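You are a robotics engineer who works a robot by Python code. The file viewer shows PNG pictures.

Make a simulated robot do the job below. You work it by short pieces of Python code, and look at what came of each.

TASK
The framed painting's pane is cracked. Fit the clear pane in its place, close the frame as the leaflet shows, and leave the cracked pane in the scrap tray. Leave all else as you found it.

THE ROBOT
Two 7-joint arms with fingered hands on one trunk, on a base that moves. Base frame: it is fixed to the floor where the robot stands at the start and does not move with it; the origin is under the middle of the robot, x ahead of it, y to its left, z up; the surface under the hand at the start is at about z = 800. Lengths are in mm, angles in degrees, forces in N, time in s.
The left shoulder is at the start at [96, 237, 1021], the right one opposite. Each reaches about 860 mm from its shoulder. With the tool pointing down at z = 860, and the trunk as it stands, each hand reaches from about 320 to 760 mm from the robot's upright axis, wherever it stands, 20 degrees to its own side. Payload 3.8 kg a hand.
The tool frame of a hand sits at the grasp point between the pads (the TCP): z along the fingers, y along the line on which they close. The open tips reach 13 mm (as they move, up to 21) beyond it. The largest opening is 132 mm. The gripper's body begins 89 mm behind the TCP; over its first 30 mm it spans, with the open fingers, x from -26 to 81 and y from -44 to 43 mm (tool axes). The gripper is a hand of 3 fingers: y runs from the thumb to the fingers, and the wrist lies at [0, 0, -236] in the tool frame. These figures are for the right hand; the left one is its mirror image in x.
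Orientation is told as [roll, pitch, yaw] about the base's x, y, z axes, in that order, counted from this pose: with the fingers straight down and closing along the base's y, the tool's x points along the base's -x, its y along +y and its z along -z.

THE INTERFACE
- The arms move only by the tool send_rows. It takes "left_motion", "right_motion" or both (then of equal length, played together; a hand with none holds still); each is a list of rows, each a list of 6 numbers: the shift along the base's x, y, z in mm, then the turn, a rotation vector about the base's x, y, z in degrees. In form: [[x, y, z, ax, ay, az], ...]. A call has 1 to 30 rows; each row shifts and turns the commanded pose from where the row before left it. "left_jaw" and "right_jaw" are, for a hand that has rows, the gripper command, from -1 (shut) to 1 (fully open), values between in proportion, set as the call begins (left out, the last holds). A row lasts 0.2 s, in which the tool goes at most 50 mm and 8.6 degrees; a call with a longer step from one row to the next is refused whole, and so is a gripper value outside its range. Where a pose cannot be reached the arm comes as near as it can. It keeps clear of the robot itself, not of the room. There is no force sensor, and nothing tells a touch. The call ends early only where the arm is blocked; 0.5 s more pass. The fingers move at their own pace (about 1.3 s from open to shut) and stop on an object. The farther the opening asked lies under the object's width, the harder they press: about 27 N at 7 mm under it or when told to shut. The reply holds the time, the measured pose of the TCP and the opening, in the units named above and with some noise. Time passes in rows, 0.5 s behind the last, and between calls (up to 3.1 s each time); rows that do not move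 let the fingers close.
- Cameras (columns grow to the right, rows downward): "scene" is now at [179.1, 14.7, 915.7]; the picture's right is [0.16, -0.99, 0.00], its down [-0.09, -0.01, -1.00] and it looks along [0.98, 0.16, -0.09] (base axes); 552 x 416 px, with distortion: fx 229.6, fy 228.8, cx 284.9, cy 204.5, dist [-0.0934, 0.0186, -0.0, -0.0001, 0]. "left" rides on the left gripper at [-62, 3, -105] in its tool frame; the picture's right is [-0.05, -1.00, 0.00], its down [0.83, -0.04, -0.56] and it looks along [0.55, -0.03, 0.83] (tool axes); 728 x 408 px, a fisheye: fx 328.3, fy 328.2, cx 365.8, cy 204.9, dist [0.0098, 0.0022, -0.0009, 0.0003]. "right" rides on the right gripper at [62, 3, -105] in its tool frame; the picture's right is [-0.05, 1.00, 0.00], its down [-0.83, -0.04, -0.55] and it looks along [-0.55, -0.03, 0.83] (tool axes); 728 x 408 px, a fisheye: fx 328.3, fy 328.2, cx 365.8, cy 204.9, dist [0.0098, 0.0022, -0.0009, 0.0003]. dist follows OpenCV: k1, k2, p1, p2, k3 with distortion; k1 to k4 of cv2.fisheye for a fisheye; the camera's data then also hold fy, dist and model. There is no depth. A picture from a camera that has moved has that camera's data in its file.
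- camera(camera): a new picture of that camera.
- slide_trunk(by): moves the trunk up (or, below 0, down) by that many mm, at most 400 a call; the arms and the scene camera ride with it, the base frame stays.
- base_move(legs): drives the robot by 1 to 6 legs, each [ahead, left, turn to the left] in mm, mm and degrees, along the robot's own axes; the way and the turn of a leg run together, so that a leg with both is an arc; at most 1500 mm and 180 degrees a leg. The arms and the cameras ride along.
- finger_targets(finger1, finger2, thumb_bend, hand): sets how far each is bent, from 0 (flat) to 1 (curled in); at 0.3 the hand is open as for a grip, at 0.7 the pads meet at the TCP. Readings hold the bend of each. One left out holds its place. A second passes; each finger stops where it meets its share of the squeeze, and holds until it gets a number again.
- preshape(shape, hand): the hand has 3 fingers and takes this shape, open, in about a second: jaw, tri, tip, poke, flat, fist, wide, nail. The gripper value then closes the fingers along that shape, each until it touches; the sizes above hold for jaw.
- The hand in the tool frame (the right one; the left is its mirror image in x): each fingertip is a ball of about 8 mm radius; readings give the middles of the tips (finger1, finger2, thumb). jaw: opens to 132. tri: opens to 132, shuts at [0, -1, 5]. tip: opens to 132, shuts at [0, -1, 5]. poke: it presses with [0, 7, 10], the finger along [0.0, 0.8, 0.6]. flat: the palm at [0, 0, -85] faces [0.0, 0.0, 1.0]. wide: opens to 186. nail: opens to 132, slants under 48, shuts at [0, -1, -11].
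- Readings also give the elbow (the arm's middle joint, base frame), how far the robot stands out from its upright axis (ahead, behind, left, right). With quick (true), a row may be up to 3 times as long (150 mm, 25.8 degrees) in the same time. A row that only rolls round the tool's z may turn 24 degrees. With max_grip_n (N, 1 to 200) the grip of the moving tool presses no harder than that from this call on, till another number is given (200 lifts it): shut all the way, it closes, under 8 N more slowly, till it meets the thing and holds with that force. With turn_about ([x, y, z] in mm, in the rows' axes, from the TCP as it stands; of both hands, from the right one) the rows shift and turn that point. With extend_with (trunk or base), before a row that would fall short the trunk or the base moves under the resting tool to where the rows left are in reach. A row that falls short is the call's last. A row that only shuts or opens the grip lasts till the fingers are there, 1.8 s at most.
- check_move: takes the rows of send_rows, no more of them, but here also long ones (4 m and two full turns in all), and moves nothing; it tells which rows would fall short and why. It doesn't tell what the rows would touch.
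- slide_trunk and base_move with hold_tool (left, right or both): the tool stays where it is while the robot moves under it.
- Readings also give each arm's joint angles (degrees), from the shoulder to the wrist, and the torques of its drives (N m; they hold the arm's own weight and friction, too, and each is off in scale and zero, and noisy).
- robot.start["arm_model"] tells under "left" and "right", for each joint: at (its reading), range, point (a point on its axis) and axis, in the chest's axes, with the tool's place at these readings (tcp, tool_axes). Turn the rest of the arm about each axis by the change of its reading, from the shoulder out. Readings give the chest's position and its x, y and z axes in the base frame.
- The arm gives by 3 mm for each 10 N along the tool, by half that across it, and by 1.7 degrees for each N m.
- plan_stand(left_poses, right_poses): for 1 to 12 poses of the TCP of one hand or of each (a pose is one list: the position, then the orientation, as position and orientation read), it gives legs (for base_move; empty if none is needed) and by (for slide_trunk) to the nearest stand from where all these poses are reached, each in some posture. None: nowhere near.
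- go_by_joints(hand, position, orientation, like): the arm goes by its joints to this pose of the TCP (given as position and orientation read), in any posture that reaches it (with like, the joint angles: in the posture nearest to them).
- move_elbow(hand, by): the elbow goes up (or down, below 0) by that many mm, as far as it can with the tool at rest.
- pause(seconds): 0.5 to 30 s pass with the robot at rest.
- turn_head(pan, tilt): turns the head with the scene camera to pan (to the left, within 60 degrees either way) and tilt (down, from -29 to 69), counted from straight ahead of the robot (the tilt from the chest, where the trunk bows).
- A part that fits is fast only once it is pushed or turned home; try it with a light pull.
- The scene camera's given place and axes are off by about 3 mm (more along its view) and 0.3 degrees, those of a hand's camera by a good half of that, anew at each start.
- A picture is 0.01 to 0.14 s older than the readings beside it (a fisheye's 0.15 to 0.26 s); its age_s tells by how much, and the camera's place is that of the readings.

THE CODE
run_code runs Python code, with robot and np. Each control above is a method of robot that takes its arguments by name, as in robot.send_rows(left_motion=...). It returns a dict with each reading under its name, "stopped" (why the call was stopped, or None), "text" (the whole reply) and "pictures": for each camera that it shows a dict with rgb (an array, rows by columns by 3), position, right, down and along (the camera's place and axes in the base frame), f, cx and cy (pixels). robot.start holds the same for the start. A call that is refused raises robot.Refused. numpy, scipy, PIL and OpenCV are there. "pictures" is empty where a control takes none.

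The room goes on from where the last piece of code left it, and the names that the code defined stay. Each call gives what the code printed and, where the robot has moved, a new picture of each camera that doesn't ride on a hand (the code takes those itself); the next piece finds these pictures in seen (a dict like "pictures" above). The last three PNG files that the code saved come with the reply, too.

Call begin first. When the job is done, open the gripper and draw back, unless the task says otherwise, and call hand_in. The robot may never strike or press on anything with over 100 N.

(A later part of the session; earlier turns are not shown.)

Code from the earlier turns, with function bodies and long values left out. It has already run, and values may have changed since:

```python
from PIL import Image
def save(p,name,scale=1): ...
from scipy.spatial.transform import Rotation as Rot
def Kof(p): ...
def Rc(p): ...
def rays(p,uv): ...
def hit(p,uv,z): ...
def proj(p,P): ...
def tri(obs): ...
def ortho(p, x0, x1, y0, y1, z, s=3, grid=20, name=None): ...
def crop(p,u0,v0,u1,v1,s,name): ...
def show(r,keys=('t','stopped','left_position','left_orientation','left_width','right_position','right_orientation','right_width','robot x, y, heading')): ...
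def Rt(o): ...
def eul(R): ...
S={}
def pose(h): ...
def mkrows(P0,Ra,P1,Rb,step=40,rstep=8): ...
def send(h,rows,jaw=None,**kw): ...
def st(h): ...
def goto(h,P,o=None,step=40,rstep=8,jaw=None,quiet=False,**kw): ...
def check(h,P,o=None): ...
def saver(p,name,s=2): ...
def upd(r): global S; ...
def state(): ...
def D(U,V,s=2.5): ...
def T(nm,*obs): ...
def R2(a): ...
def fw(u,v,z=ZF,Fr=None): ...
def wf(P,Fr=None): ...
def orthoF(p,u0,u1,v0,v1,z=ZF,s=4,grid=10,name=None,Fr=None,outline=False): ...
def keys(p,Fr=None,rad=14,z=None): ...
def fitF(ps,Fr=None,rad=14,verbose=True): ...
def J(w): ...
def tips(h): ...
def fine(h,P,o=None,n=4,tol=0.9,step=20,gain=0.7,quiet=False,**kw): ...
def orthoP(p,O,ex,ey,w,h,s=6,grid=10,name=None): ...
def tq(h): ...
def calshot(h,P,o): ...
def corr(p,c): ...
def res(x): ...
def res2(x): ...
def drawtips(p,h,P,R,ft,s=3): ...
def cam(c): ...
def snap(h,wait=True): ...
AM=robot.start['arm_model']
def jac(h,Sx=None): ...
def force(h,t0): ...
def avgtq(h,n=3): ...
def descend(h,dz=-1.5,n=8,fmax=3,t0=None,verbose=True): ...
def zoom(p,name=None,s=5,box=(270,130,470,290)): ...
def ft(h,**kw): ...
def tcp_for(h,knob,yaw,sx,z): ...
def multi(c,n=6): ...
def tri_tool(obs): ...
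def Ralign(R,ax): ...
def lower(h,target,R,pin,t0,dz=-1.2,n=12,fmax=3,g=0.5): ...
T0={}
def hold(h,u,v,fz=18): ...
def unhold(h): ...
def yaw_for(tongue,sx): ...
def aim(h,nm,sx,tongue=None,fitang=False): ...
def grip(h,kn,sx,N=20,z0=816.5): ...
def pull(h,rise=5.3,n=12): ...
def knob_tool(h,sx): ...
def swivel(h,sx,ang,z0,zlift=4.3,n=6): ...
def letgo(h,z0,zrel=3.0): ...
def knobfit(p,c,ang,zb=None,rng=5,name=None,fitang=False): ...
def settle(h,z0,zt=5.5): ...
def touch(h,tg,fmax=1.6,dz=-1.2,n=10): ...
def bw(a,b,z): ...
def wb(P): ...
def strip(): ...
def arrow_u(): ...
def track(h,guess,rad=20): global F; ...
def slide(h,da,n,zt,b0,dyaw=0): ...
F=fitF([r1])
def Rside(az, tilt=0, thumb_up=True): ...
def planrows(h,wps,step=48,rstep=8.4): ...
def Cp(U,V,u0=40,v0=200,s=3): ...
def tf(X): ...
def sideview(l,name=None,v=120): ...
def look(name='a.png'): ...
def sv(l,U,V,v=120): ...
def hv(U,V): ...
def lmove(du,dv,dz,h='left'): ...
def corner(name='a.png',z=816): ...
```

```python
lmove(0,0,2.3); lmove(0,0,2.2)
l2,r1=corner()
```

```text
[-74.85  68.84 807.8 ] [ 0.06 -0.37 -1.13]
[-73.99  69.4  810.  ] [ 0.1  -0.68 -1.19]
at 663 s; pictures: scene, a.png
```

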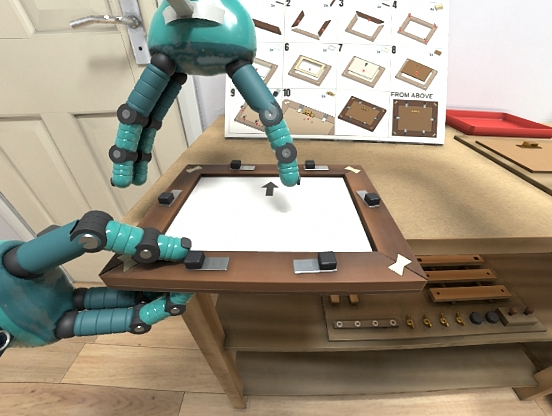

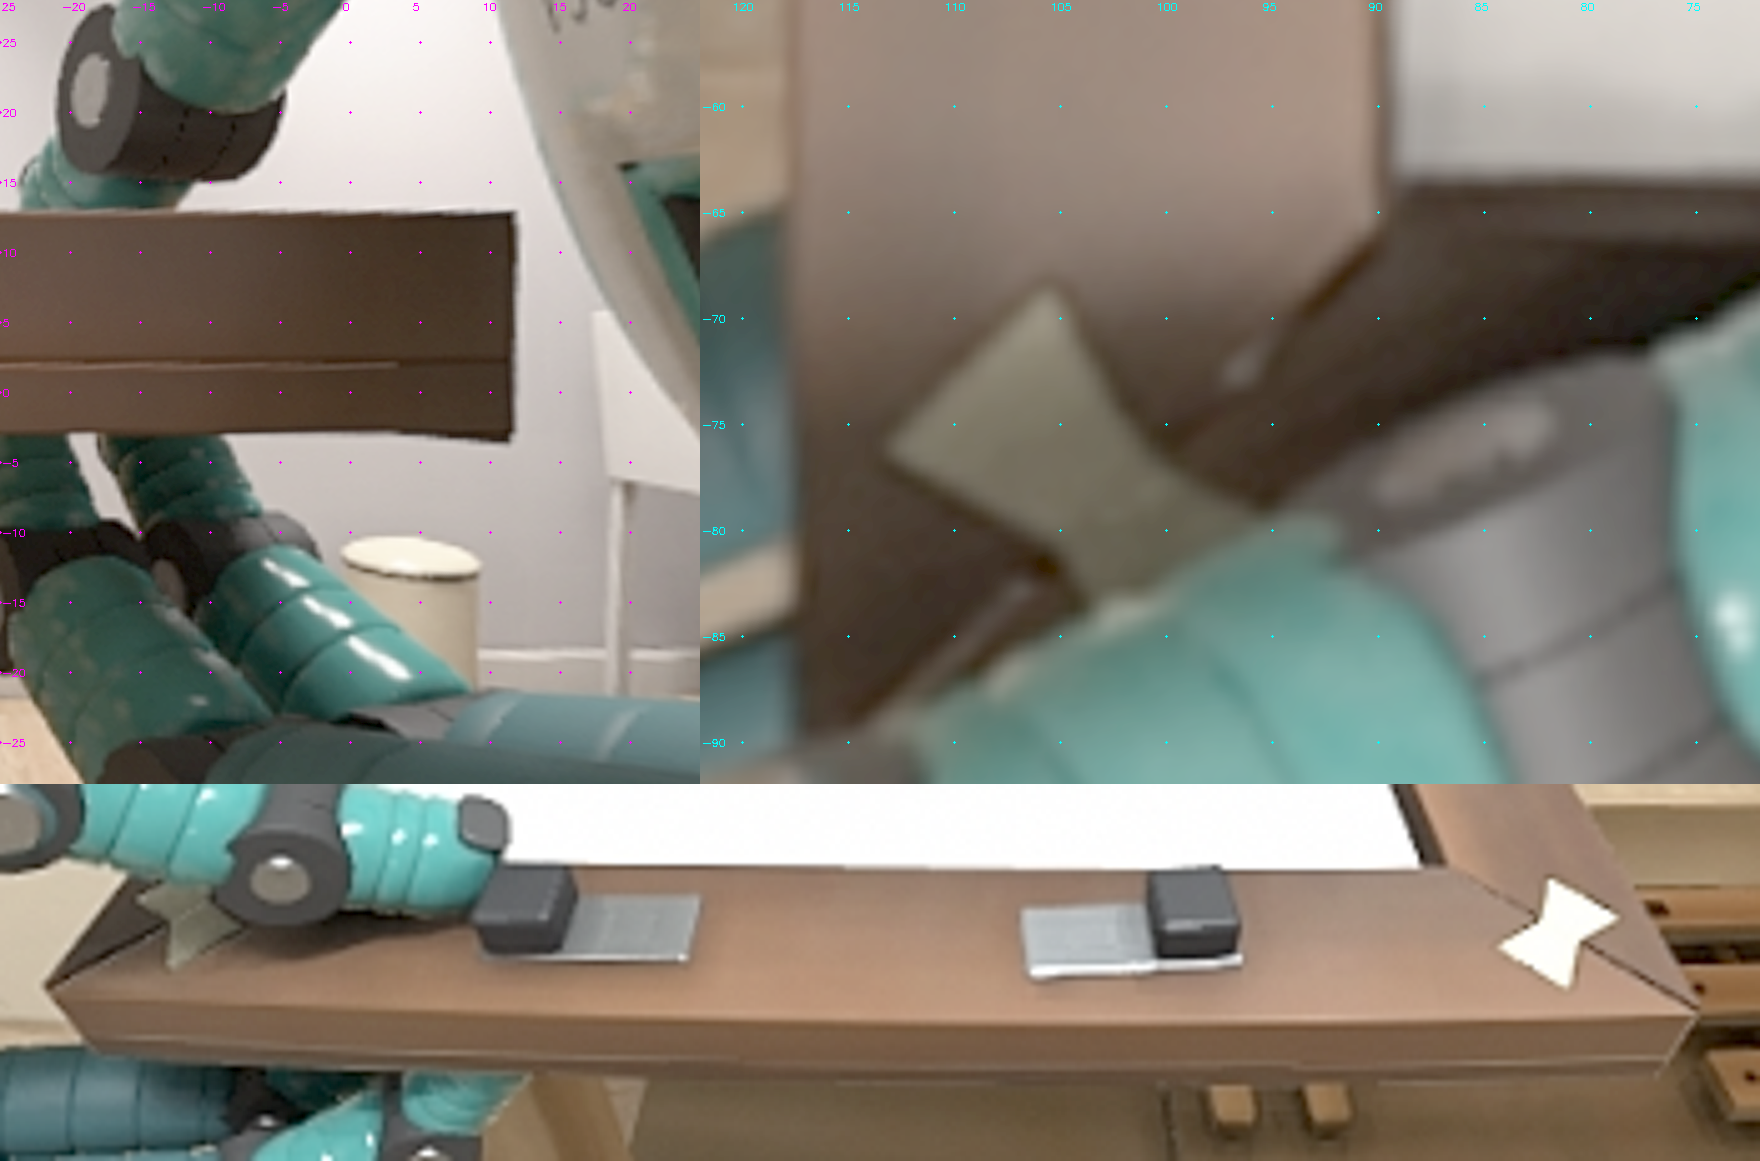

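```python
goto('right',[420,530,900],[0,0,0],step=20,quiet=True)
goto('right',[390,525,935],[0,0,0],step=20)
upd(robot.turn_head(pan=0,tilt=5))
ims=[]
for b in (0.5,0.7,0.8,0.9,1.0):
    ft('right',finger1=b,finger2=0.5,thumb_bend=0.2)
    s=multi('scene',2); P,R=pose('right'); ims.append(orthoP(s,P+[-12,0,30],[0,-1,0],[0,0,1],180,130,s=3.3,grid=10))
Image.fromarray(np.vstack([np.hstack(ims[:3]),np.hstack(ims[3:]+ims[:1])])).save('a.png')
send('right',[[0]*6],jaw=J(100))
upd(robot.turn_head(pan=0,tilt=35))
```

```text
right 664.8 [389.5, 525.2, 935.6] [-0.3, 0.0, 0.0] w 130.6 q [113.3, 39.2, -66.4, 118.3, 98.0, -95.6, 11.4] elb [419.9, 228.5, 1138.7]
{'finger1': 0.5, 'finger2': 0.5, 'thumb_bend': 0.2} [[11.9, 61.6, 7.8], [-11.3, 62.2, 8.5], [-0.2, -81.8, -0.1]] [0.37, 0.37, 0.31] 129.6 fingers
{'finger1': 0.7, 'finger2': 0.5, 'thumb_bend': 0.2} [[12.2, 40.7, 10.6], [-12.1, 53.2, 8.2], [0.2, -83.0, 0.5]] [0.49, 0.43, 0.31] 110.0 fingers
{'finger1': 0.8, 'finger2': 0.5, 'thumb_bend': 0.2} [[12.4, 17.6, 8.0], [-11.3, 44.8, 7.4], [-0.1, -89.1, -3.0]] [0.63, 0.47, 0.19] 93.9 fingers
{'finger1': 0.9, 'finger2': 0.5, 'thumb_bend': 0.2} [[12.0, -4.6, -1.1], [-11.2, 41.1, 5.8], [0.0, -89.8, -3.8]] [0.77, 0.5, 0.19] 70.5 fingers
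{'finger1': 1.0, 'finger2': 0.5, 'thumb_bend': 0.2} [[11.6, -18.3, -11.5], [-11.2, 41.1, 5.8], [-0.6, -87.6, -3.4]] [0.84, 0.5, 0.25] 57.1 fingers
at 675 s; pictures: scene, a.png
```

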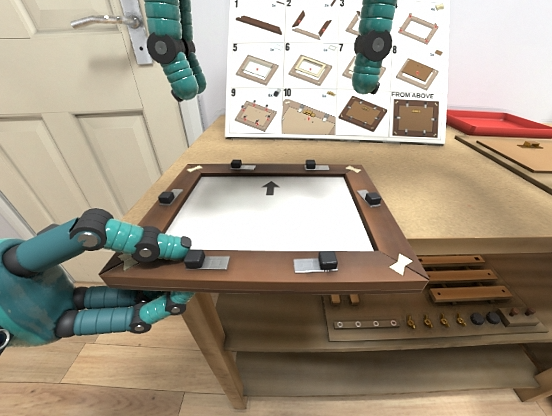

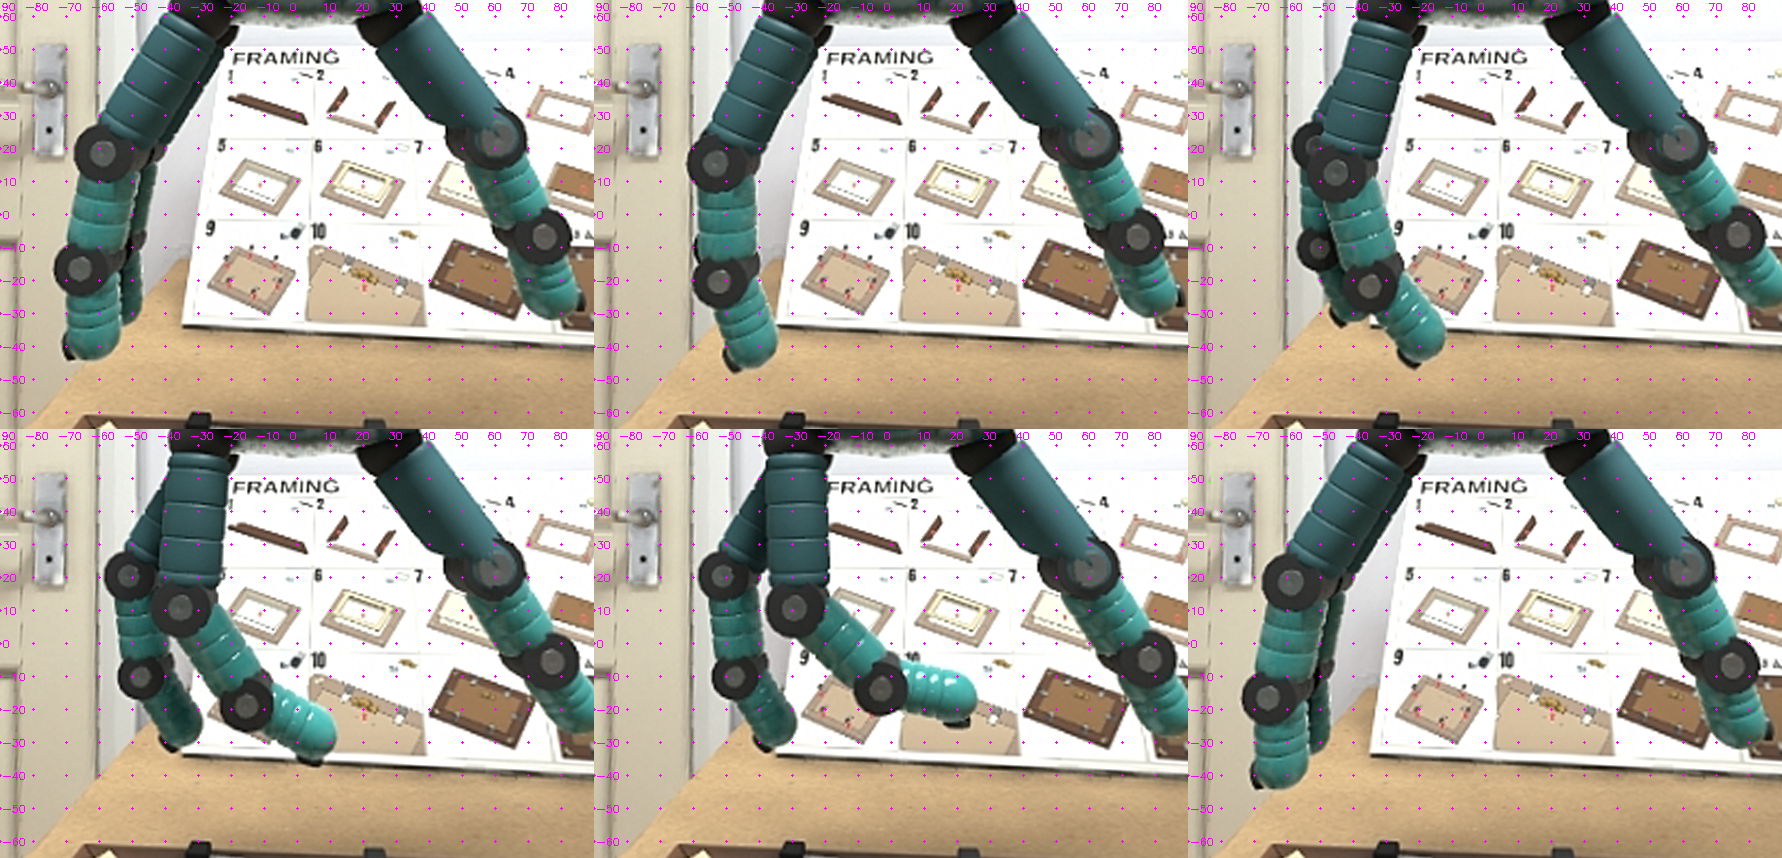

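```python
import time
state(); print(S['text'])
s=cam('scene'); l=cam('left'); r=cam('right')
save(s,'s.png',2); saver(l,'l.png',1.5); saver(r,'r.png',1.5)
print(F,wb(F),tips('left'),[tf(t) for t in tips('left')])
```

```text
t: 675.2
left_position: [345.7, 607.2, 810.1]
left_orientation: [-89.9, 0.2, 15.1]
left_width: 13.1
left_shape: jaw
left_bend: [0.66, 0.65, 0.67]
left_fingertips: [[-12.2, 16.5, 4.7], [11.7, 17.7, 4.6], [0.3, -13.8, 4.2]]
left_joint angles: [-3.9, 27.5, -4.5, 124.5, -69.4, 54.3, -87.2]
left_joint torques: [-0.73, 3.67, 2.32, 5.82, 0.74, 0.06, 0.02]
left_elbow: [2.6, 929.9, 822.6]
right_position: [389.5, 525.0, 935.6]
right_orientation: [-0.3, 0.0, 0.0]
right_width: 99.6
right_shape: jaw
right_bend: [0.4, 0.4, 0.4]
right_fingertips: [[11.9, 58.5, 4.8], [-12.6, 57.7, 4.6], [-0.2, -58.9, 4.8]]
right_joint angles: [113.3, 39.2, -66.4, 118.3, 98.1, -95.6, 11.3]
right_joint torques: [14.05, 3.45, 5.8, -2.08, 0.05, 0.06, 0.09]
right_elbow: [421.5, 229.8, 1139.9]
trunk travel left (down, up): [-400.0, 81.0]
robot x, y, heading: [39.5, 539.5, -3.3]
stands out: [460.0, 280.0, 460.0, 349.0]
chest position: [70.0, 535.5, 1101.4]
chest axes: [[0.9137, -0.0492, -0.4034], [0.0538, 0.9986, 0.0], [0.4028, -0.0217, 0.915]]
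head pan, tilt: [0.0, 35.0]
[414.75 533.09  -3.94] [35.06 15.32] [[358.6 605.9 793.5]
 [335.5 599.7 792.4]
 [346.6 603.1 823.9]] [array([-61.02,  68.79, 793.5 ]), array([-83.64,  61.01, 792.4 ]), array([-72.8 ,  65.17, 823.9 ])]
at 675 s; pictures: scene, s.png, l.png, r.png
```

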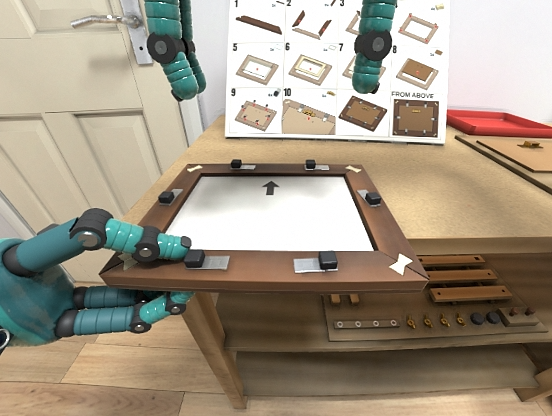

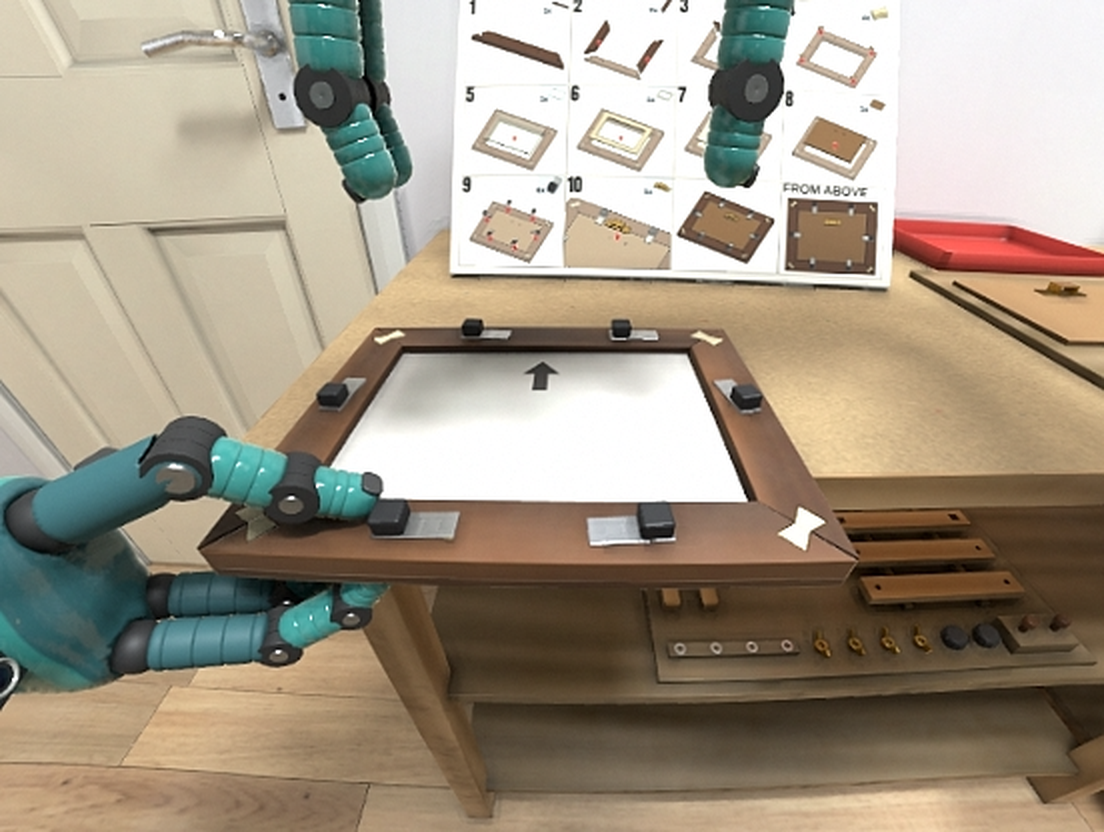

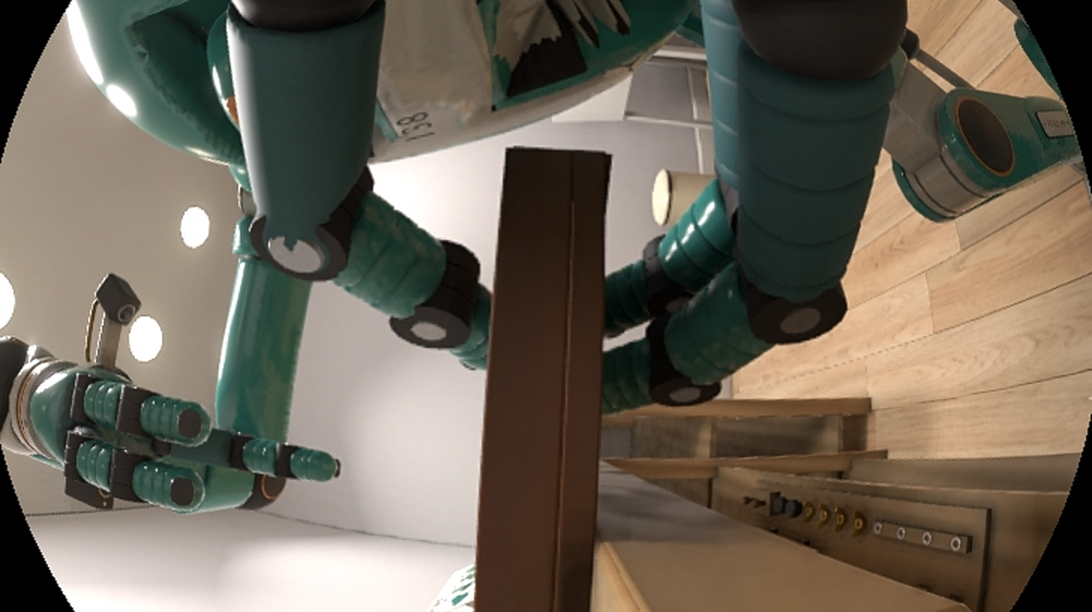

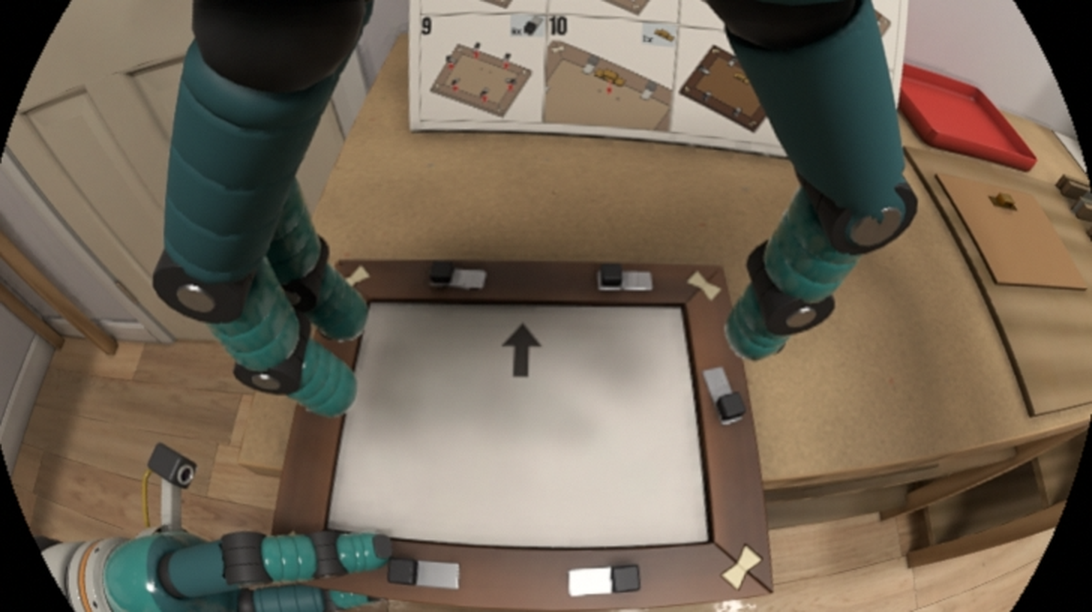

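```python
ortho(r,280,520,520,760,800.5,4,20,'o1.png')
ortho(s,280,520,520,760,800.5,4,20,'o2.png')
```

```text
at 675 s; pictures: o1.png, o2.png
```

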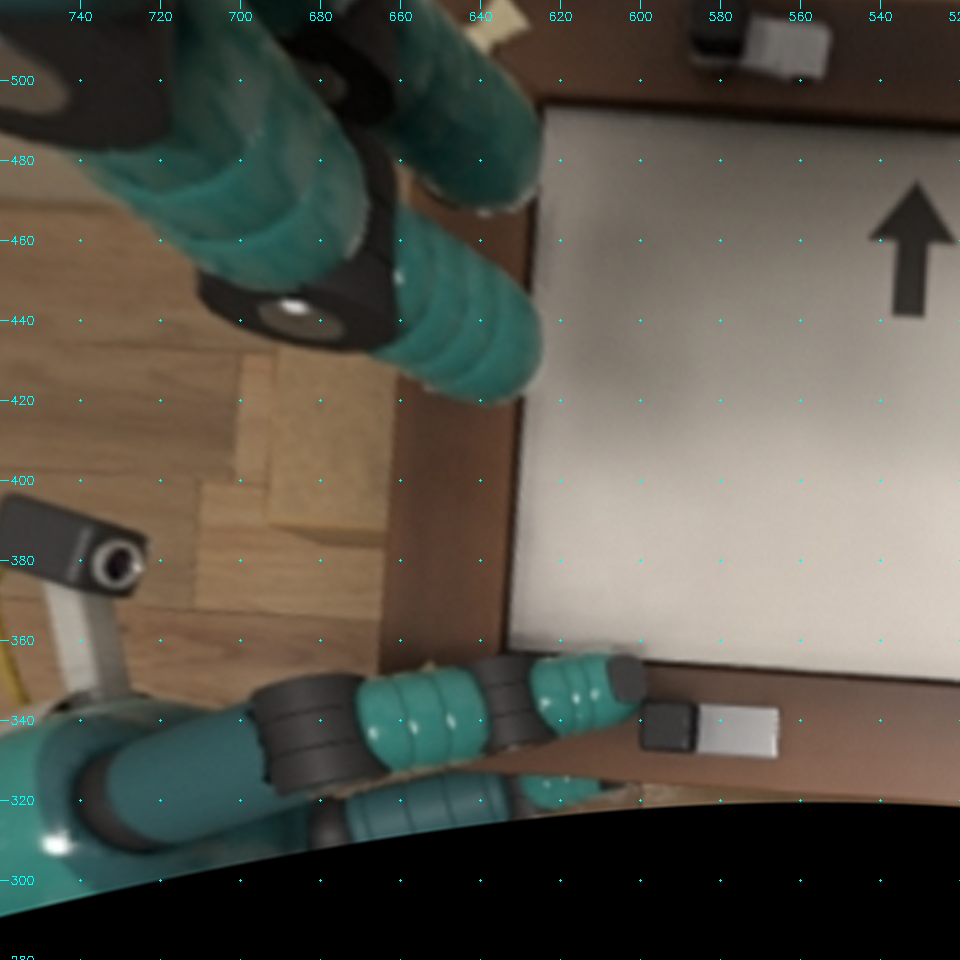

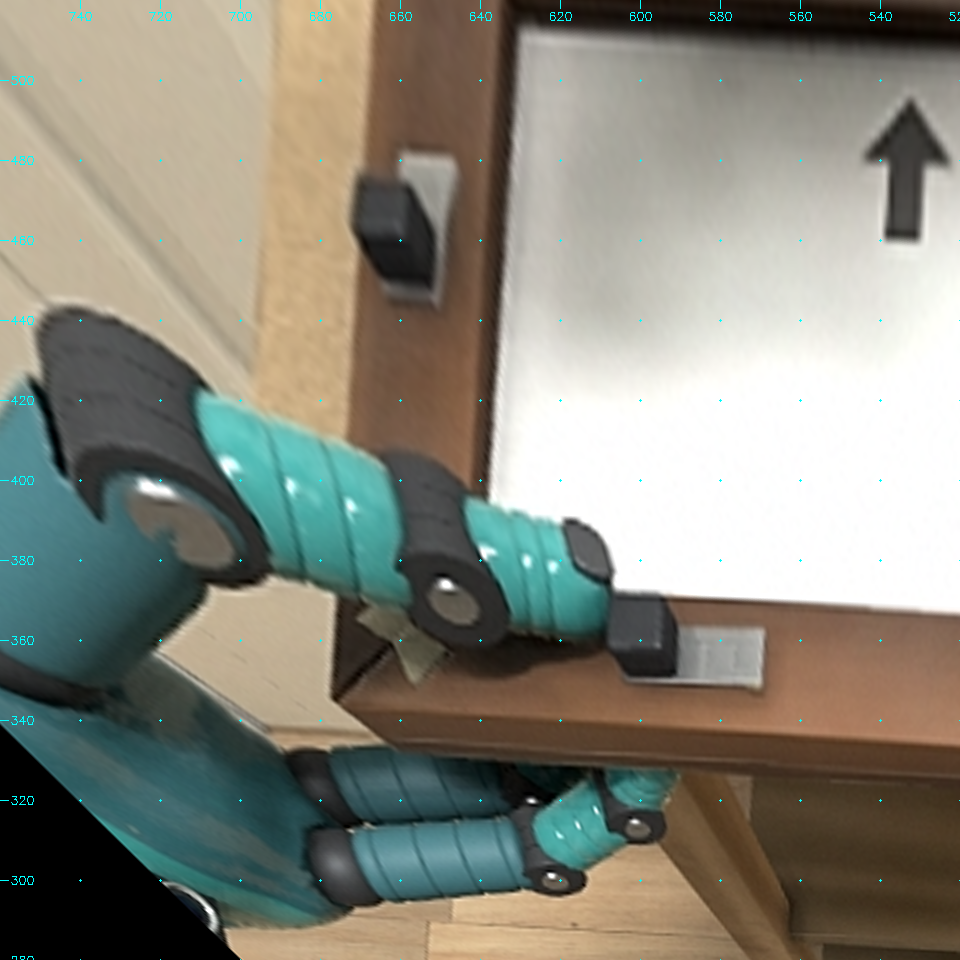

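```python
def sidetool(h,p,x,name=None,s=5):
    P,R=pose(h)
    return orthoP(p,P+R@np.array([x,0,-40]),R[:,1],R[:,2],160,140,s,10,name)   # right=+y tool, up=+z tool (offset -40)
send('right',[[0]*6]*3,jaw=1)
ims=[]
for tgt,n in [(0.66,3),(0.84,2),(1.0,2)]:
    for i in range(n): ft('right',finger1=tgt)
    p=snap('right'); ims.append(sidetool('right',p,21,s=4))
Image.fromarray(np.hstack(ims)).save('f.png')
```

```text
{'finger1': 0.66} [[11.3, 55.1, 10.1], [-12.0, 74.2, 5.0], [-0.4, -74.9, 4.8]] [0.41, 0.3, 0.3] 116.2 fingers
{'finger1': 0.66} [[11.1, 31.5, 10.2], [-12.0, 74.2, 5.0], [-0.4, -74.9, 4.8]] [0.54, 0.3, 0.31] 93.3 fingers
{'finger1': 0.66} [[12.2, 15.5, 5.6], [-12.0, 74.2, 5.0], [-0.4, -74.9, 4.8]] [0.65, 0.3, 0.31] 76.7 fingers
{'finger1': 0.84} [[11.9, -3.0, -1.5], [-12.0, 74.2, 5.0], [0.3, -75.2, 3.4]] [0.76, 0.3, 0.32] 58.8 fingers
{'finger1': 0.84} [[12.1, -11.8, -11.6], [-12.0, 74.2, 5.0], [0.3, -75.2, 3.4]] [0.82, 0.3, 0.32] 51.7 fingers
{'finger1': 1.0} [[12.3, -21.9, -27.0], [-12.0, 74.2, 5.0], [0.3, -75.2, 3.4]] [0.92, 0.3, 0.31] 47.7 fingers
{'finger1': 1.0} [[11.7, -23.7, -34.9], [-12.0, 74.2, 5.0], [0.3, -75.2, 3.4]] [0.96, 0.3, 0.3] 51.5 fingers
at 687 s; pictures: scene, f.png
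```

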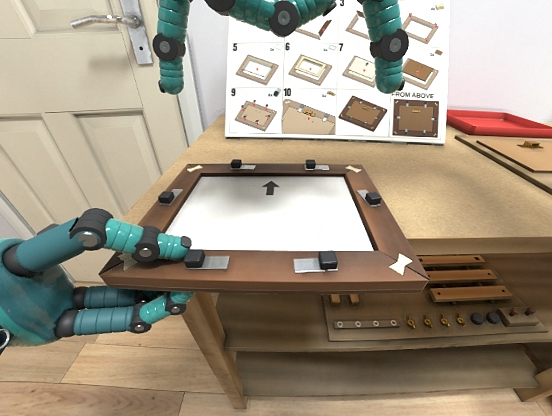

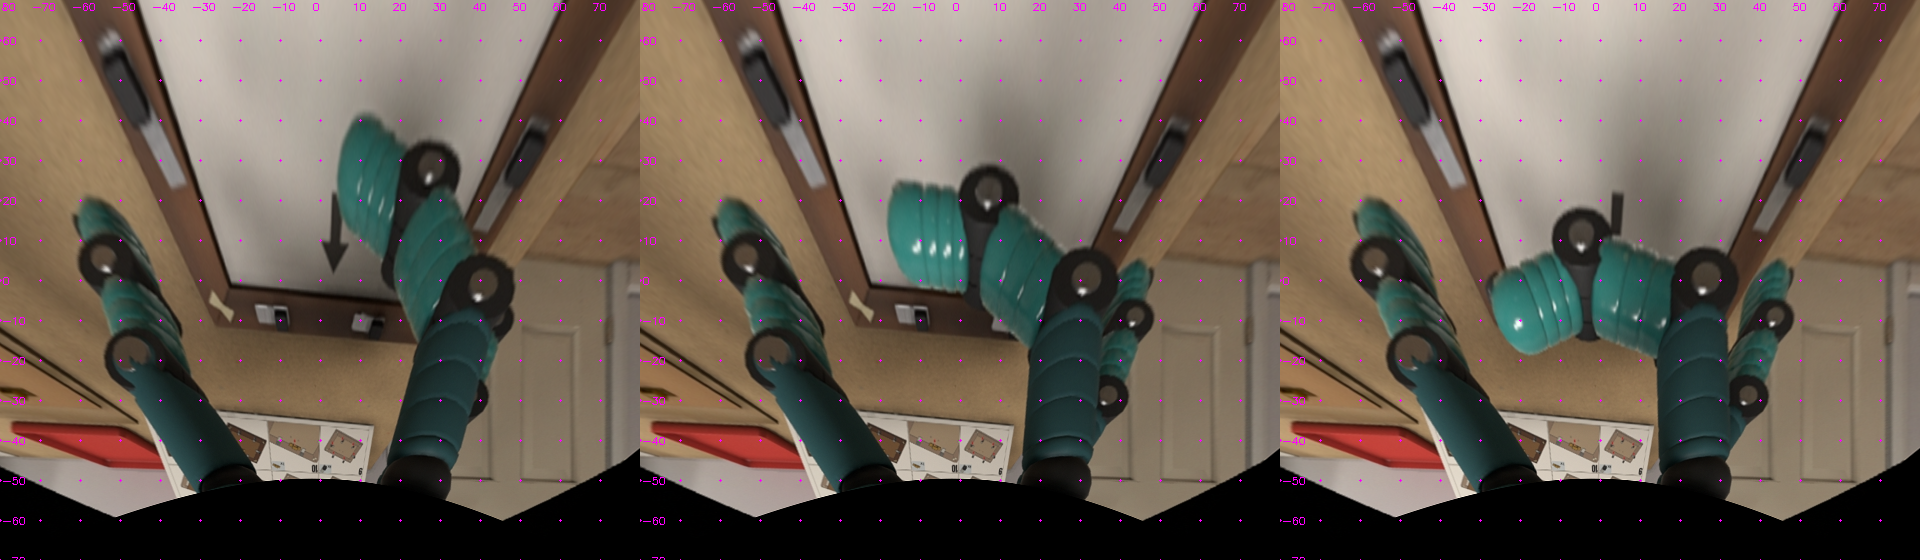

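```python
upd(robot.preshape(shape='jaw',hand='right'))
for az in [0,30,45,55,70]:
    for tl in [0,15,25,35]:
        R=Rside(az,tl)
        tip=fw(-40,0,800)
        P=tip-R@np.array([12,-8,-8])
        poses=[list(map(float,np.r_[P+[0,0,dz],eul(R)])) for dz in (-20,18)]
        r_=robot.plan_stand(right_poses=poses)
        print(az,tl,np.round(P),r_['text'][:200].replace('\n',' | '))
```

```text
0 0 [383. 548. 792.] legs: [] | by: 0.0
0 15 [385. 548. 794.] legs: [] | by: 0.0
0 25 [385. 548. 796.] legs: [] | by: 0.0
0 35 [386. 548. 798.] legs: [] | by: -100.0
30 0 [376. 550. 792.] legs: [] | by: 0.0
30 15 [377. 551. 794.] legs: [] | by: 0.0
30 25 [378. 552. 796.] legs: [] | by: 0.0
30 35 [378. 552. 798.] legs: [] | by: 0.0
45 0 [372. 550. 792.] legs: [] | by: 0.0
45 15 [373. 551. 794.] legs: [] | by: 0.0
45 25 [374. 552. 796.] legs: [] | by: 0.0
45 35 [374. 552. 798.] legs: [] | by: 0.0
55 0 [370. 549. 792.] legs: [] | by: 0.0
55 15 [371. 551. 794.] legs: [] | by: 0.0
55 25 [371. 551. 796.] legs: [] | by: 0.0
55 35 [371. 552. 798.] legs: [] | by: 0.0
70 0 [366. 547. 792.] legs: [] | by: 0.0
70 15 [367. 549. 794.] legs: [] | by: 0.0
70 25 [367. 550. 796.] legs: [] | by: 0.0
70 35 [367. 550. 798.] legs: [] | by: -100.0
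at 688 s; pictures: scene
```

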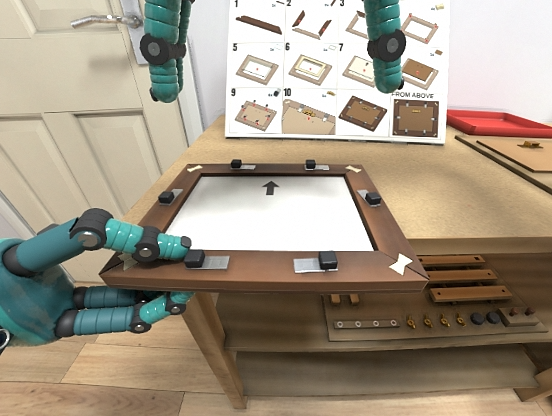

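```python
r=snap('right'); F=fitF([r]); print(F,wb(F))
o=[0,0,F[2]-4.6]
T0['left']=avgtq('left',2)
goto('right',fw(114,0,900),o,jaw=1)
goto('right',fw(114,0,840),o,step=20)
fine('right',fw(112,0,819),o,step=10)
print([tf(t).round(1) for t in tips('right')], tf(pose('left')[0]))
r=snap('right'); saver(r,'r.png',1.5)
```

```text
[[78.1, 103.6, 158.8], [77.8, -103.4, 161.5], None, [-79.2, -102.9, 162.9]]
[414.19 533.42  -4.04] [34.48 15.61]
right 690.2 [528.0, 524.8, 898.5] [0.1, 0.1, -8.9] w 131.5 q [110.7, 35.7, -70.9, 90.0, 91.2, -93.0, -6.0] elb [423.7, 245.2, 1119.9]
right 691.2 [527.1, 526.6, 840.9] [-0.1, 0.0, -8.3] w 131.5 q [105.6, 33.8, -73.6, 89.5, 86.0, -88.8, -6.6] elb [423.8, 246.5, 1085.9]
right 693.8 [525.1, 524.0, 818.6] [0.3, -0.1, -8.8] w 131.5 q [103.4, 33.8, -74.3, 90.1, 84.0, -87.0, -6.0] elb [421.3, 241.8, 1071.9]
[array([105. ,  72.9, 812.6]), array([129.4,  71.4, 814. ]), array([105.3, -76.2, 814. ])] [-73.52  68.78 810.1 ]
at 694 s; pictures: scene, r.png
```

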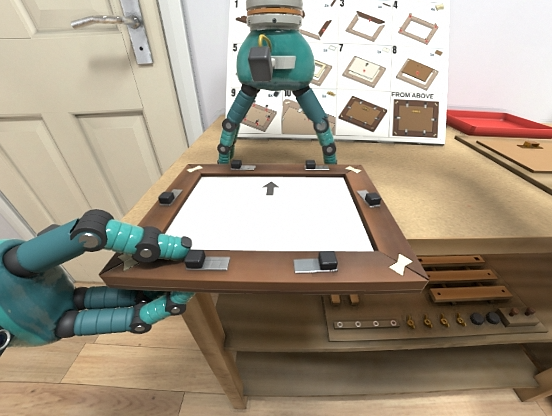

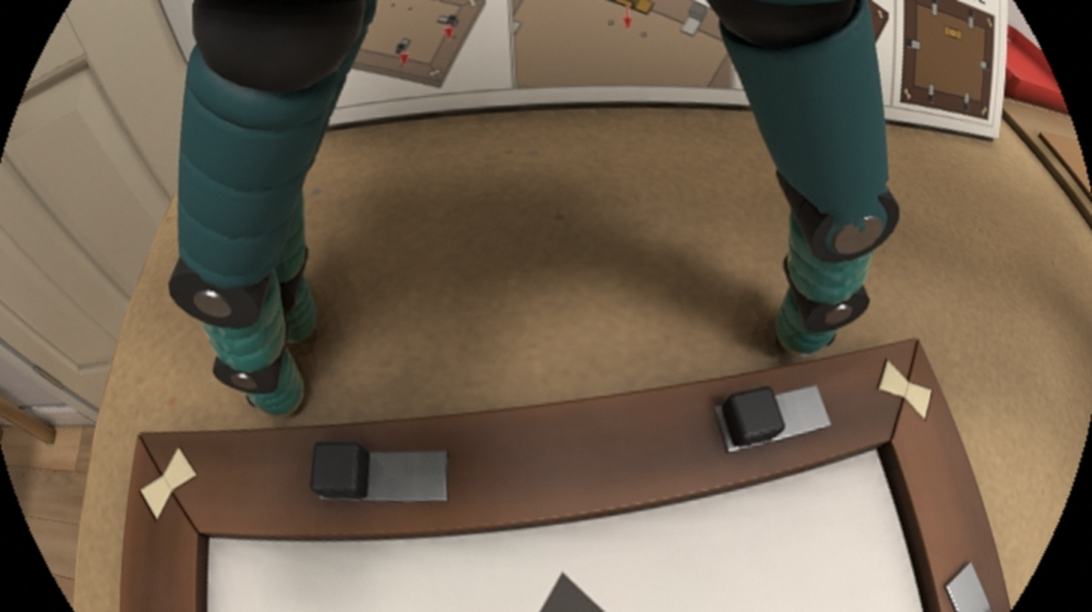

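```python
d=R2(F[2])@[-1,0]
send('right',[[d[0]*2,d[1]*2,0,0,0,0]]*2+[[0]*6])
print([tf(t).round(1) for t in tips('right')])
rows=[[float(d[0]*1.25),float(d[1]*1.25),0,0,0,0]]*6+[[0]*6]
upd(robot.send_rows(left_motion=rows,right_motion=rows))
print([tf(t).round(1) for t in tips('right')], tf(pose('left')[0]), force('left',T0['left']))
goto('right',fw(106,0,860),step=15); goto('right',fw(-15,0,935),[0,0,0])
r=track('right',np.r_[F[:2]+d*7.5,F[2]]); saver(r,'r.png',1.5)
print([tf(t).round(1) for t in tips('left')])
l=cam('left'); saver(l,'l.png',1.5)
```

```text
[array([102.5,  73.7, 812.6]), array([126.8,  72.3, 814.1]), array([103. , -75.4, 814.3])]
[array([ 94.1,  73.2, 812. ]), array([118.5,  71.9, 813.5]), array([ 95.1, -75.8, 813.7])] [-80.05  69.02 810.7 ] [ 0.25  0.6  -0.25]
right 697.5 [521.1, 526.3, 861.0] [0.2, -0.1, -8.6] w 131.6 q [107.2, 35.0, -72.5, 91.8, 87.8, -90.1, -4.7] elb [422.7, 241.9, 1094.1]
right 698.7 [397.4, 534.8, 935.8] [0.1, -0.3, 0.0] w 131.7 q [114.0, 38.1, -66.5, 116.2, 97.7, -95.4, 10.5] elb [418.5, 238.7, 1140.1]
F [407.16 534.    -4.3 ] bench [27.42 15.75]
[array([-60.3,  68.1, 795.2]), array([-83. ,  59.4, 793.9]), array([-72. ,  64.6, 824.5])]
at 699 s; pictures: scene, r.png, l.png
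```

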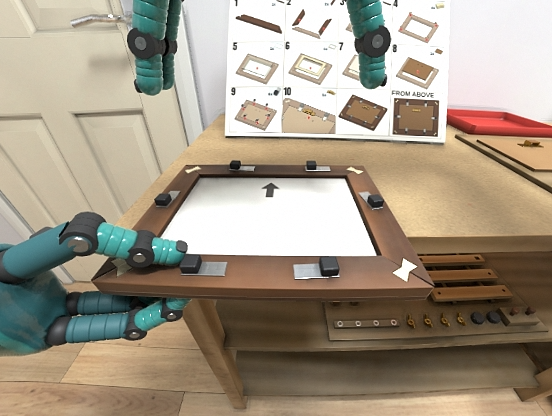

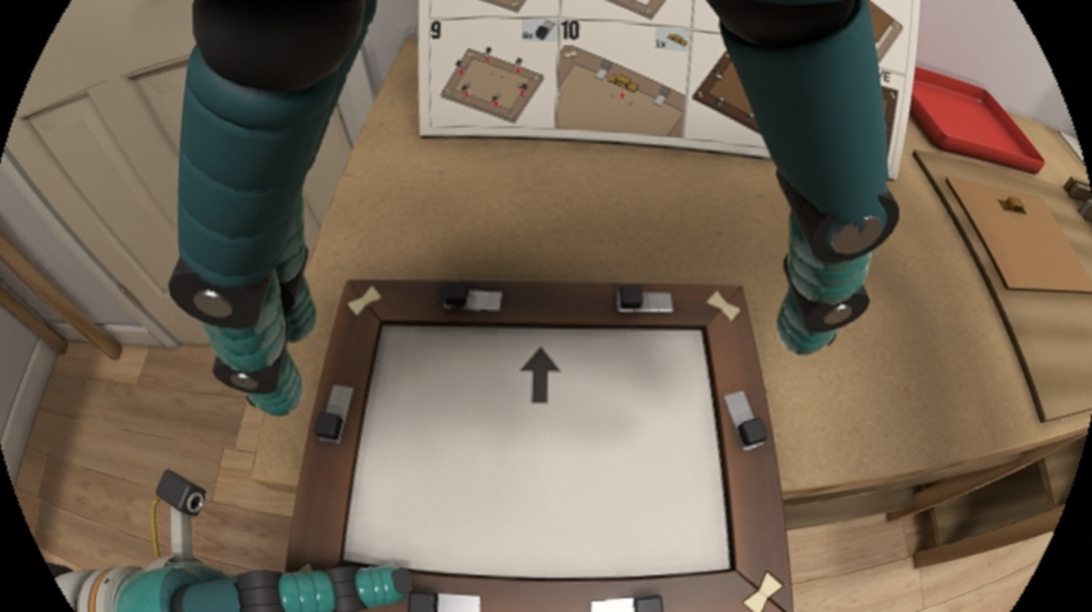

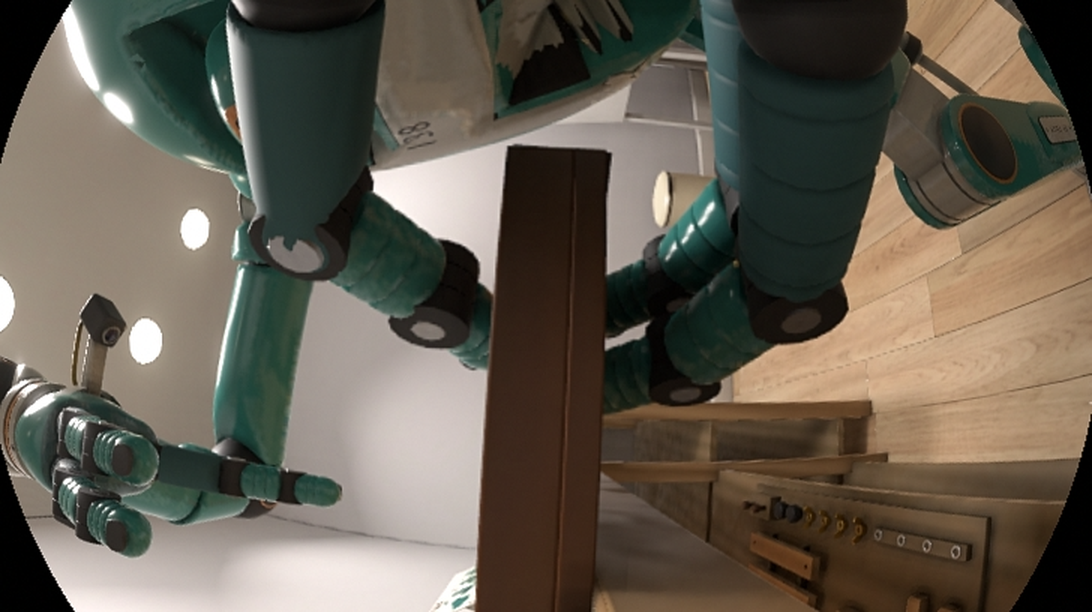

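```python
def chk(h,wps):
    P,R=pose(h); rows=[]
    for P1,R1 in wps:
        P1=np.array(P1,float); rv=Rot.from_matrix(R1@R.T).as_rotvec(degrees=True)
        n=max(1,int(np.ceil(max(np.linalg.norm(rv)/45,np.linalg.norm(P1-P)/150))))
        rows+=[list(map(float,np.r_[(P1-P)/n,rv/n]))]*n; P,R=P1,R1
    r=robot.check_move(**{h+'_motion':rows}); print(len(rows),r['text'][:500]); return r
for az in (0,20,40):
    R=Rside(az,8)
    print('--',az)
    chk('right',[([330,300,930],Rt([0,0,0])),([320,330,900],R),([280,420,790],R),([290,520,790],R),([372,530,790],R),([372,530,812],R)])
```

```text
-- 0
9 right hand would fall short: row 2, 3, 4, 5, 6, 7, 8, 9 (row 2: joint 4, 6 at its end (1 is at the shoulder); short by 24.0 mm and 0.0 degrees; another posture of the arm reaches the last pose; with extend_with the robot looks for a place from which the rows are in reach)
right fingertips at the last pose, as now bent (base frame): [[389.0, 519.0, 740.0], [388.0, 543.0, 740.0], [366.0, 530.0, 887.0]]
-- 20
10 right hand would fall short: row 2, 3, 4, 5, 6, 7, 8, 9, 10 (row 2: joint 4, 6 at its end (1 is at the shoulder); short by 24.0 mm and 0.0 degrees; another posture of the arm reaches the last pose; with extend_with the robot looks for a place from which the rows are in reach)
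right fingertips at the last pose, as now bent (base frame): [[392.0, 525.0, 740.0], [383.0, 547.0, 740.0], [366.0, 528.0, 887.0]]
-- 40
10 right hand would fall short: row 2, 3, 4, 5, 6, 7, 8, 9, 10 (row 2: joint 4, 6 at its end (1 is at the shoulder); short by 24.0 mm and 0.0 degrees; another posture of the arm reaches the last pose; with extend_with the robot looks for a place from which the rows are in reach)
right fingertips at the last pose, as now bent (base frame): [[392.0, 532.0, 740.0], [376.0, 550.0, 740.0], [367.0, 526.0, 887.0]]
at 699 s; pictures: scene
```

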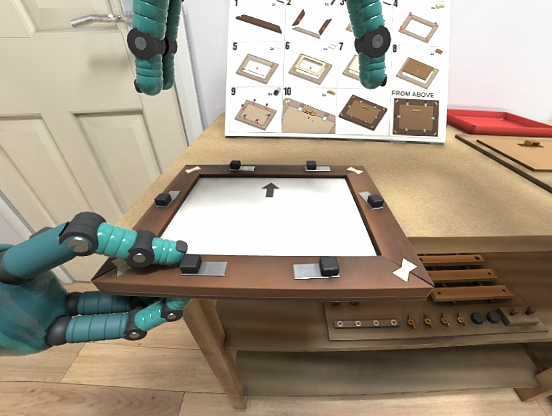

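```python
for k,v in AM['right'].items(): print(k,v)
def fk(h,q,Sx=None):
    Sx=S if Sx is None else Sx
    m=AM[h]; q=np.array(q,float)-m['at']
    pts=np.array(m['point'],float); ax=np.array(m['axis'],float); t=np.array(m['tcp'],float); Rr0=np.array(m['tool_axes'],float).T
    for i in range(7):
        Rr=Rot.from_rotvec(ax[i]/np.linalg.norm(ax[i])*q[i],degrees=True).as_matrix()
        pts[i+1:]=(pts[i+1:]-pts[i])@Rr.T+pts[i]; ax[i+1:]=ax[i+1:]@Rr.T; t=Rr@(t-pts[i])+pts[i]; Rr0=Rr@Rr0
    C=np.array(Sx['chest axes']).T; c=np.array(Sx['chest position'])
    return C@t+c,C@Rr0,pts@C.T+c
for h in ('right','left'):
    t,R,pts=fk(h,S[h+'_joint angles']); print(h,t.round(1),eul(R).round(1)); print(pts.round())
```

```text
at [135.96, 46.68, -49.64, 104.86, 119.88, -115.17, 10.02]
range [[-66.0, 170.0], [-23.0, 147.0], [-147.0, 147.0], [2.0, 144.0], [-164.0, 164.0], [-115.0, 115.0], [-172.0, 172.0]]
point [[20.0, -173.9, 0.0], [34.2, -232.6, 33.5], [92.7, -260.2, 105.4], [223.2, -299.5, 287.6], [205.4, -216.4, 339.7], [133.9, -36.0, 397.3], [162.2, -36.0, 350.1]]
axis [[0.0, -0.9553, 0.2955], [0.7188, -0.2054, -0.6642], [0.6051, -0.2854, 0.7432], [-0.7694, -0.4496, 0.4538], [-0.353, 0.8913, 0.2846], [0.8449, 0.1731, 0.5061], [0.5138, 0.0003, -0.8579]]
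slides [False, False, False, False, False, False, False]
tcp [255.3, -35.9, 194.5]
tool_axes [[-0.8579, 0.0009, -0.5138], [0.0006, 1.0, 0.0007], [0.5138, 0.0003, -0.8579]]
right [397.5 534.9 936.1] [0.2 0.1 0.1]
[[  81.  362. 1092.]
 [ 105.  300. 1110.]
 [ 198.  273. 1117.]
 [ 422.  238. 1140.]
 [ 434.  336. 1153.]
 [ 398.  534. 1172.]
 [ 398.  534. 1117.]]
left [338.3 608.7 810.6] [-89.9   0.   15.1]
[[  99.  710. 1092.]
 [ 101.  779. 1093.]
 [  62.  825. 1018.]
 [  -6.  932.  829.]
 [  88.  908.  804.]
 [ 277.  837.  811.]
 [ 291.  784.  811.]]
at 699 s; pictures: none, as the robot has not moved
```

```python
for az in (0,20,35):
    R=Rside(az,5)
    print('--',az)
    chk('right',[([430,420,940],Rt([0,0,0])),([420,400,930],Rside(90,0)),([300,400,930],Rside(80,0)),([280,430,800],Rside(60,0)),([285,510,795],R),([372,530,790],R),([372,530,812],R)])
print(eul(Rside(90,0)))
```

```text
-- 0
11 right hand would fall short: row 2, 3, 4, 5, 6, 7, 8, 9, 10, 11 (row 2: joint 4, 6 at its end (1 is at the shoulder); short by 1.0 mm and 8.0 degrees; another posture of the arm reaches the last pose; with extend_with the robot looks for a place from which the rows are in reach)
right fingertips at the last pose, as now bent (base frame): [[385.0, 519.0, 739.0], [384.0, 543.0, 739.0], [369.0, 530.0, 887.0]]
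-- 20
10 right hand would fall short: row 2, 3, 4, 5, 6, 7, 8, 9, 10 (row 2: joint 4, 6 at its end (1 is at the shoulder); short by 1.0 mm and 8.0 degrees; another posture of the arm reaches the last pose; with extend_with the robot looks for a place from which the rows are in reach)
right fingertips at the last pose, as now bent (base frame): [[388.0, 524.0, 739.0], [379.0, 546.0, 739.0], [370.0, 529.0, 887.0]]
-- 35
10 right hand would fall short: row 2, 3, 4, 5, 6, 7, 8, 9, 10 (row 2: joint 4, 6 at its end (1 is at the shoulder); short by 1.0 mm and 8.0 degrees; another posture of the arm reaches the last pose; with extend_with the robot looks for a place from which the rows are in reach)
right fingertips at the last pose, as now bent (base frame): [[389.0, 528.0, 739.0], [375.0, 547.0, 739.0], [370.0, 529.0, 887.0]]
[ -90.    0. -180.]
at 699 s; pictures: scene
```

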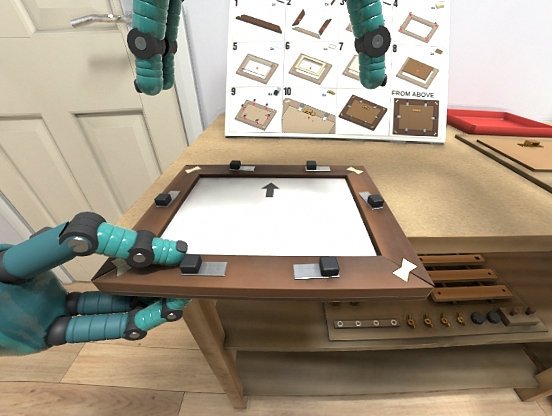

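```python
for yw in (120,145):
  for az in (0,20,35):
    R=Rside(az,5)
    print('--',yw,az)
    chk('right',[([450,420,940],Rt([0,0,yw/2])),([470,400,940],Rt([0,0,yw])),([450,380,920],Rside(yw-90,-45)),([420,380,900],Rside(yw-90,0)),([290,420,900],Rside(60,0)),([280,450,800],Rside(50,0)),([285,510,795],R),([372,530,790],R),([372,530,812],R)])
```

```text
-- 120 0
13 right hand would fall short: row 6, 7, 8, 9, 10, 11, 12, 13 (row 6: joint 4 at its end (1 is at the shoulder); short by 9.0 mm and 13.0 degrees; another posture of the arm reaches the last pose; with extend_with the robot looks for a place from which the rows are in reach)
right fingertips at the last pose, as now bent (base frame): [[385.0, 519.0, 739.0], [384.0, 543.0, 739.0], [369.0, 530.0, 887.0]]
-- 120 20
12 right hand would fall short: row 6, 7, 8, 9, 10, 11, 12 (row 6: joint 4 at its end (1 is at the shoulder); short by 9.0 mm and 13.0 degrees; another posture of the arm reaches the last pose; with extend_with the robot looks for a place from which the rows are in reach)
right fingertips at the last pose, as now bent (base frame): [[388.0, 524.0, 739.0], [379.0, 546.0, 739.0], [370.0, 529.0, 887.0]]
-- 120 35
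12 right hand would fall short: row 6, 7, 8, 9, 10, 11, 12 (row 6: joint 4 at its end (1 is at the shoulder); short by 9.0 mm and 13.0 degrees; another posture of the arm reaches the last pose; with extend_with the robot looks for a place from which the rows are in reach)
right fingertips at the last pose, as now bent (base frame): [[389.0, 528.0, 739.0], [375.0, 547.0, 739.0], [370.0, 529.0, 887.0]]
-- 145 0
13 right hand would fall short: row 8, 11, 12, 13 (row 8: joint 4 at its end (1 is at the shoulder); short by 38.0 mm and 1.0 degrees; another posture of the arm reaches the last pose; with extend_with the robot looks for a place from which the rows are in reach)
right fingertips at the last pose, as now bent (base frame): [[385.0, 519.0, 739.0], [384.0, 543.0, 739.0], [369.0, 530.0, 887.0]]
-- 145 20
12 right hand would fall short: row 8, 10, 11, 12 (row 8: joint 4 at its end (1 is at the shoulder); short by 38.0 mm and 1.0 degrees; another posture of the arm reaches the last pose; with extend_with the robot looks for a place from which the rows are in reach)
right fingertips at the last pose, as now bent (base frame): [[388.0, 524.0, 739.0], [379.0, 546.0, 739.0], [370.0, 529.0, 887.0]]
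-- 145 35
12 right hand would fall short: row 8 (row 8: joint 4 at its end (1 is at the shoulder); short by 38.0 mm and 1.0 degrees; another posture of the arm reaches the last pose; with extend_with the robot looks for a place from which the rows are in reach)
right fingertips at the last pose, as now bent (base frame): [[389.0, 528.0, 739.0], [375.0, 547.0, 739.0], [370.0, 529.0, 887.0]]
at 699 s; pictures: scene
```

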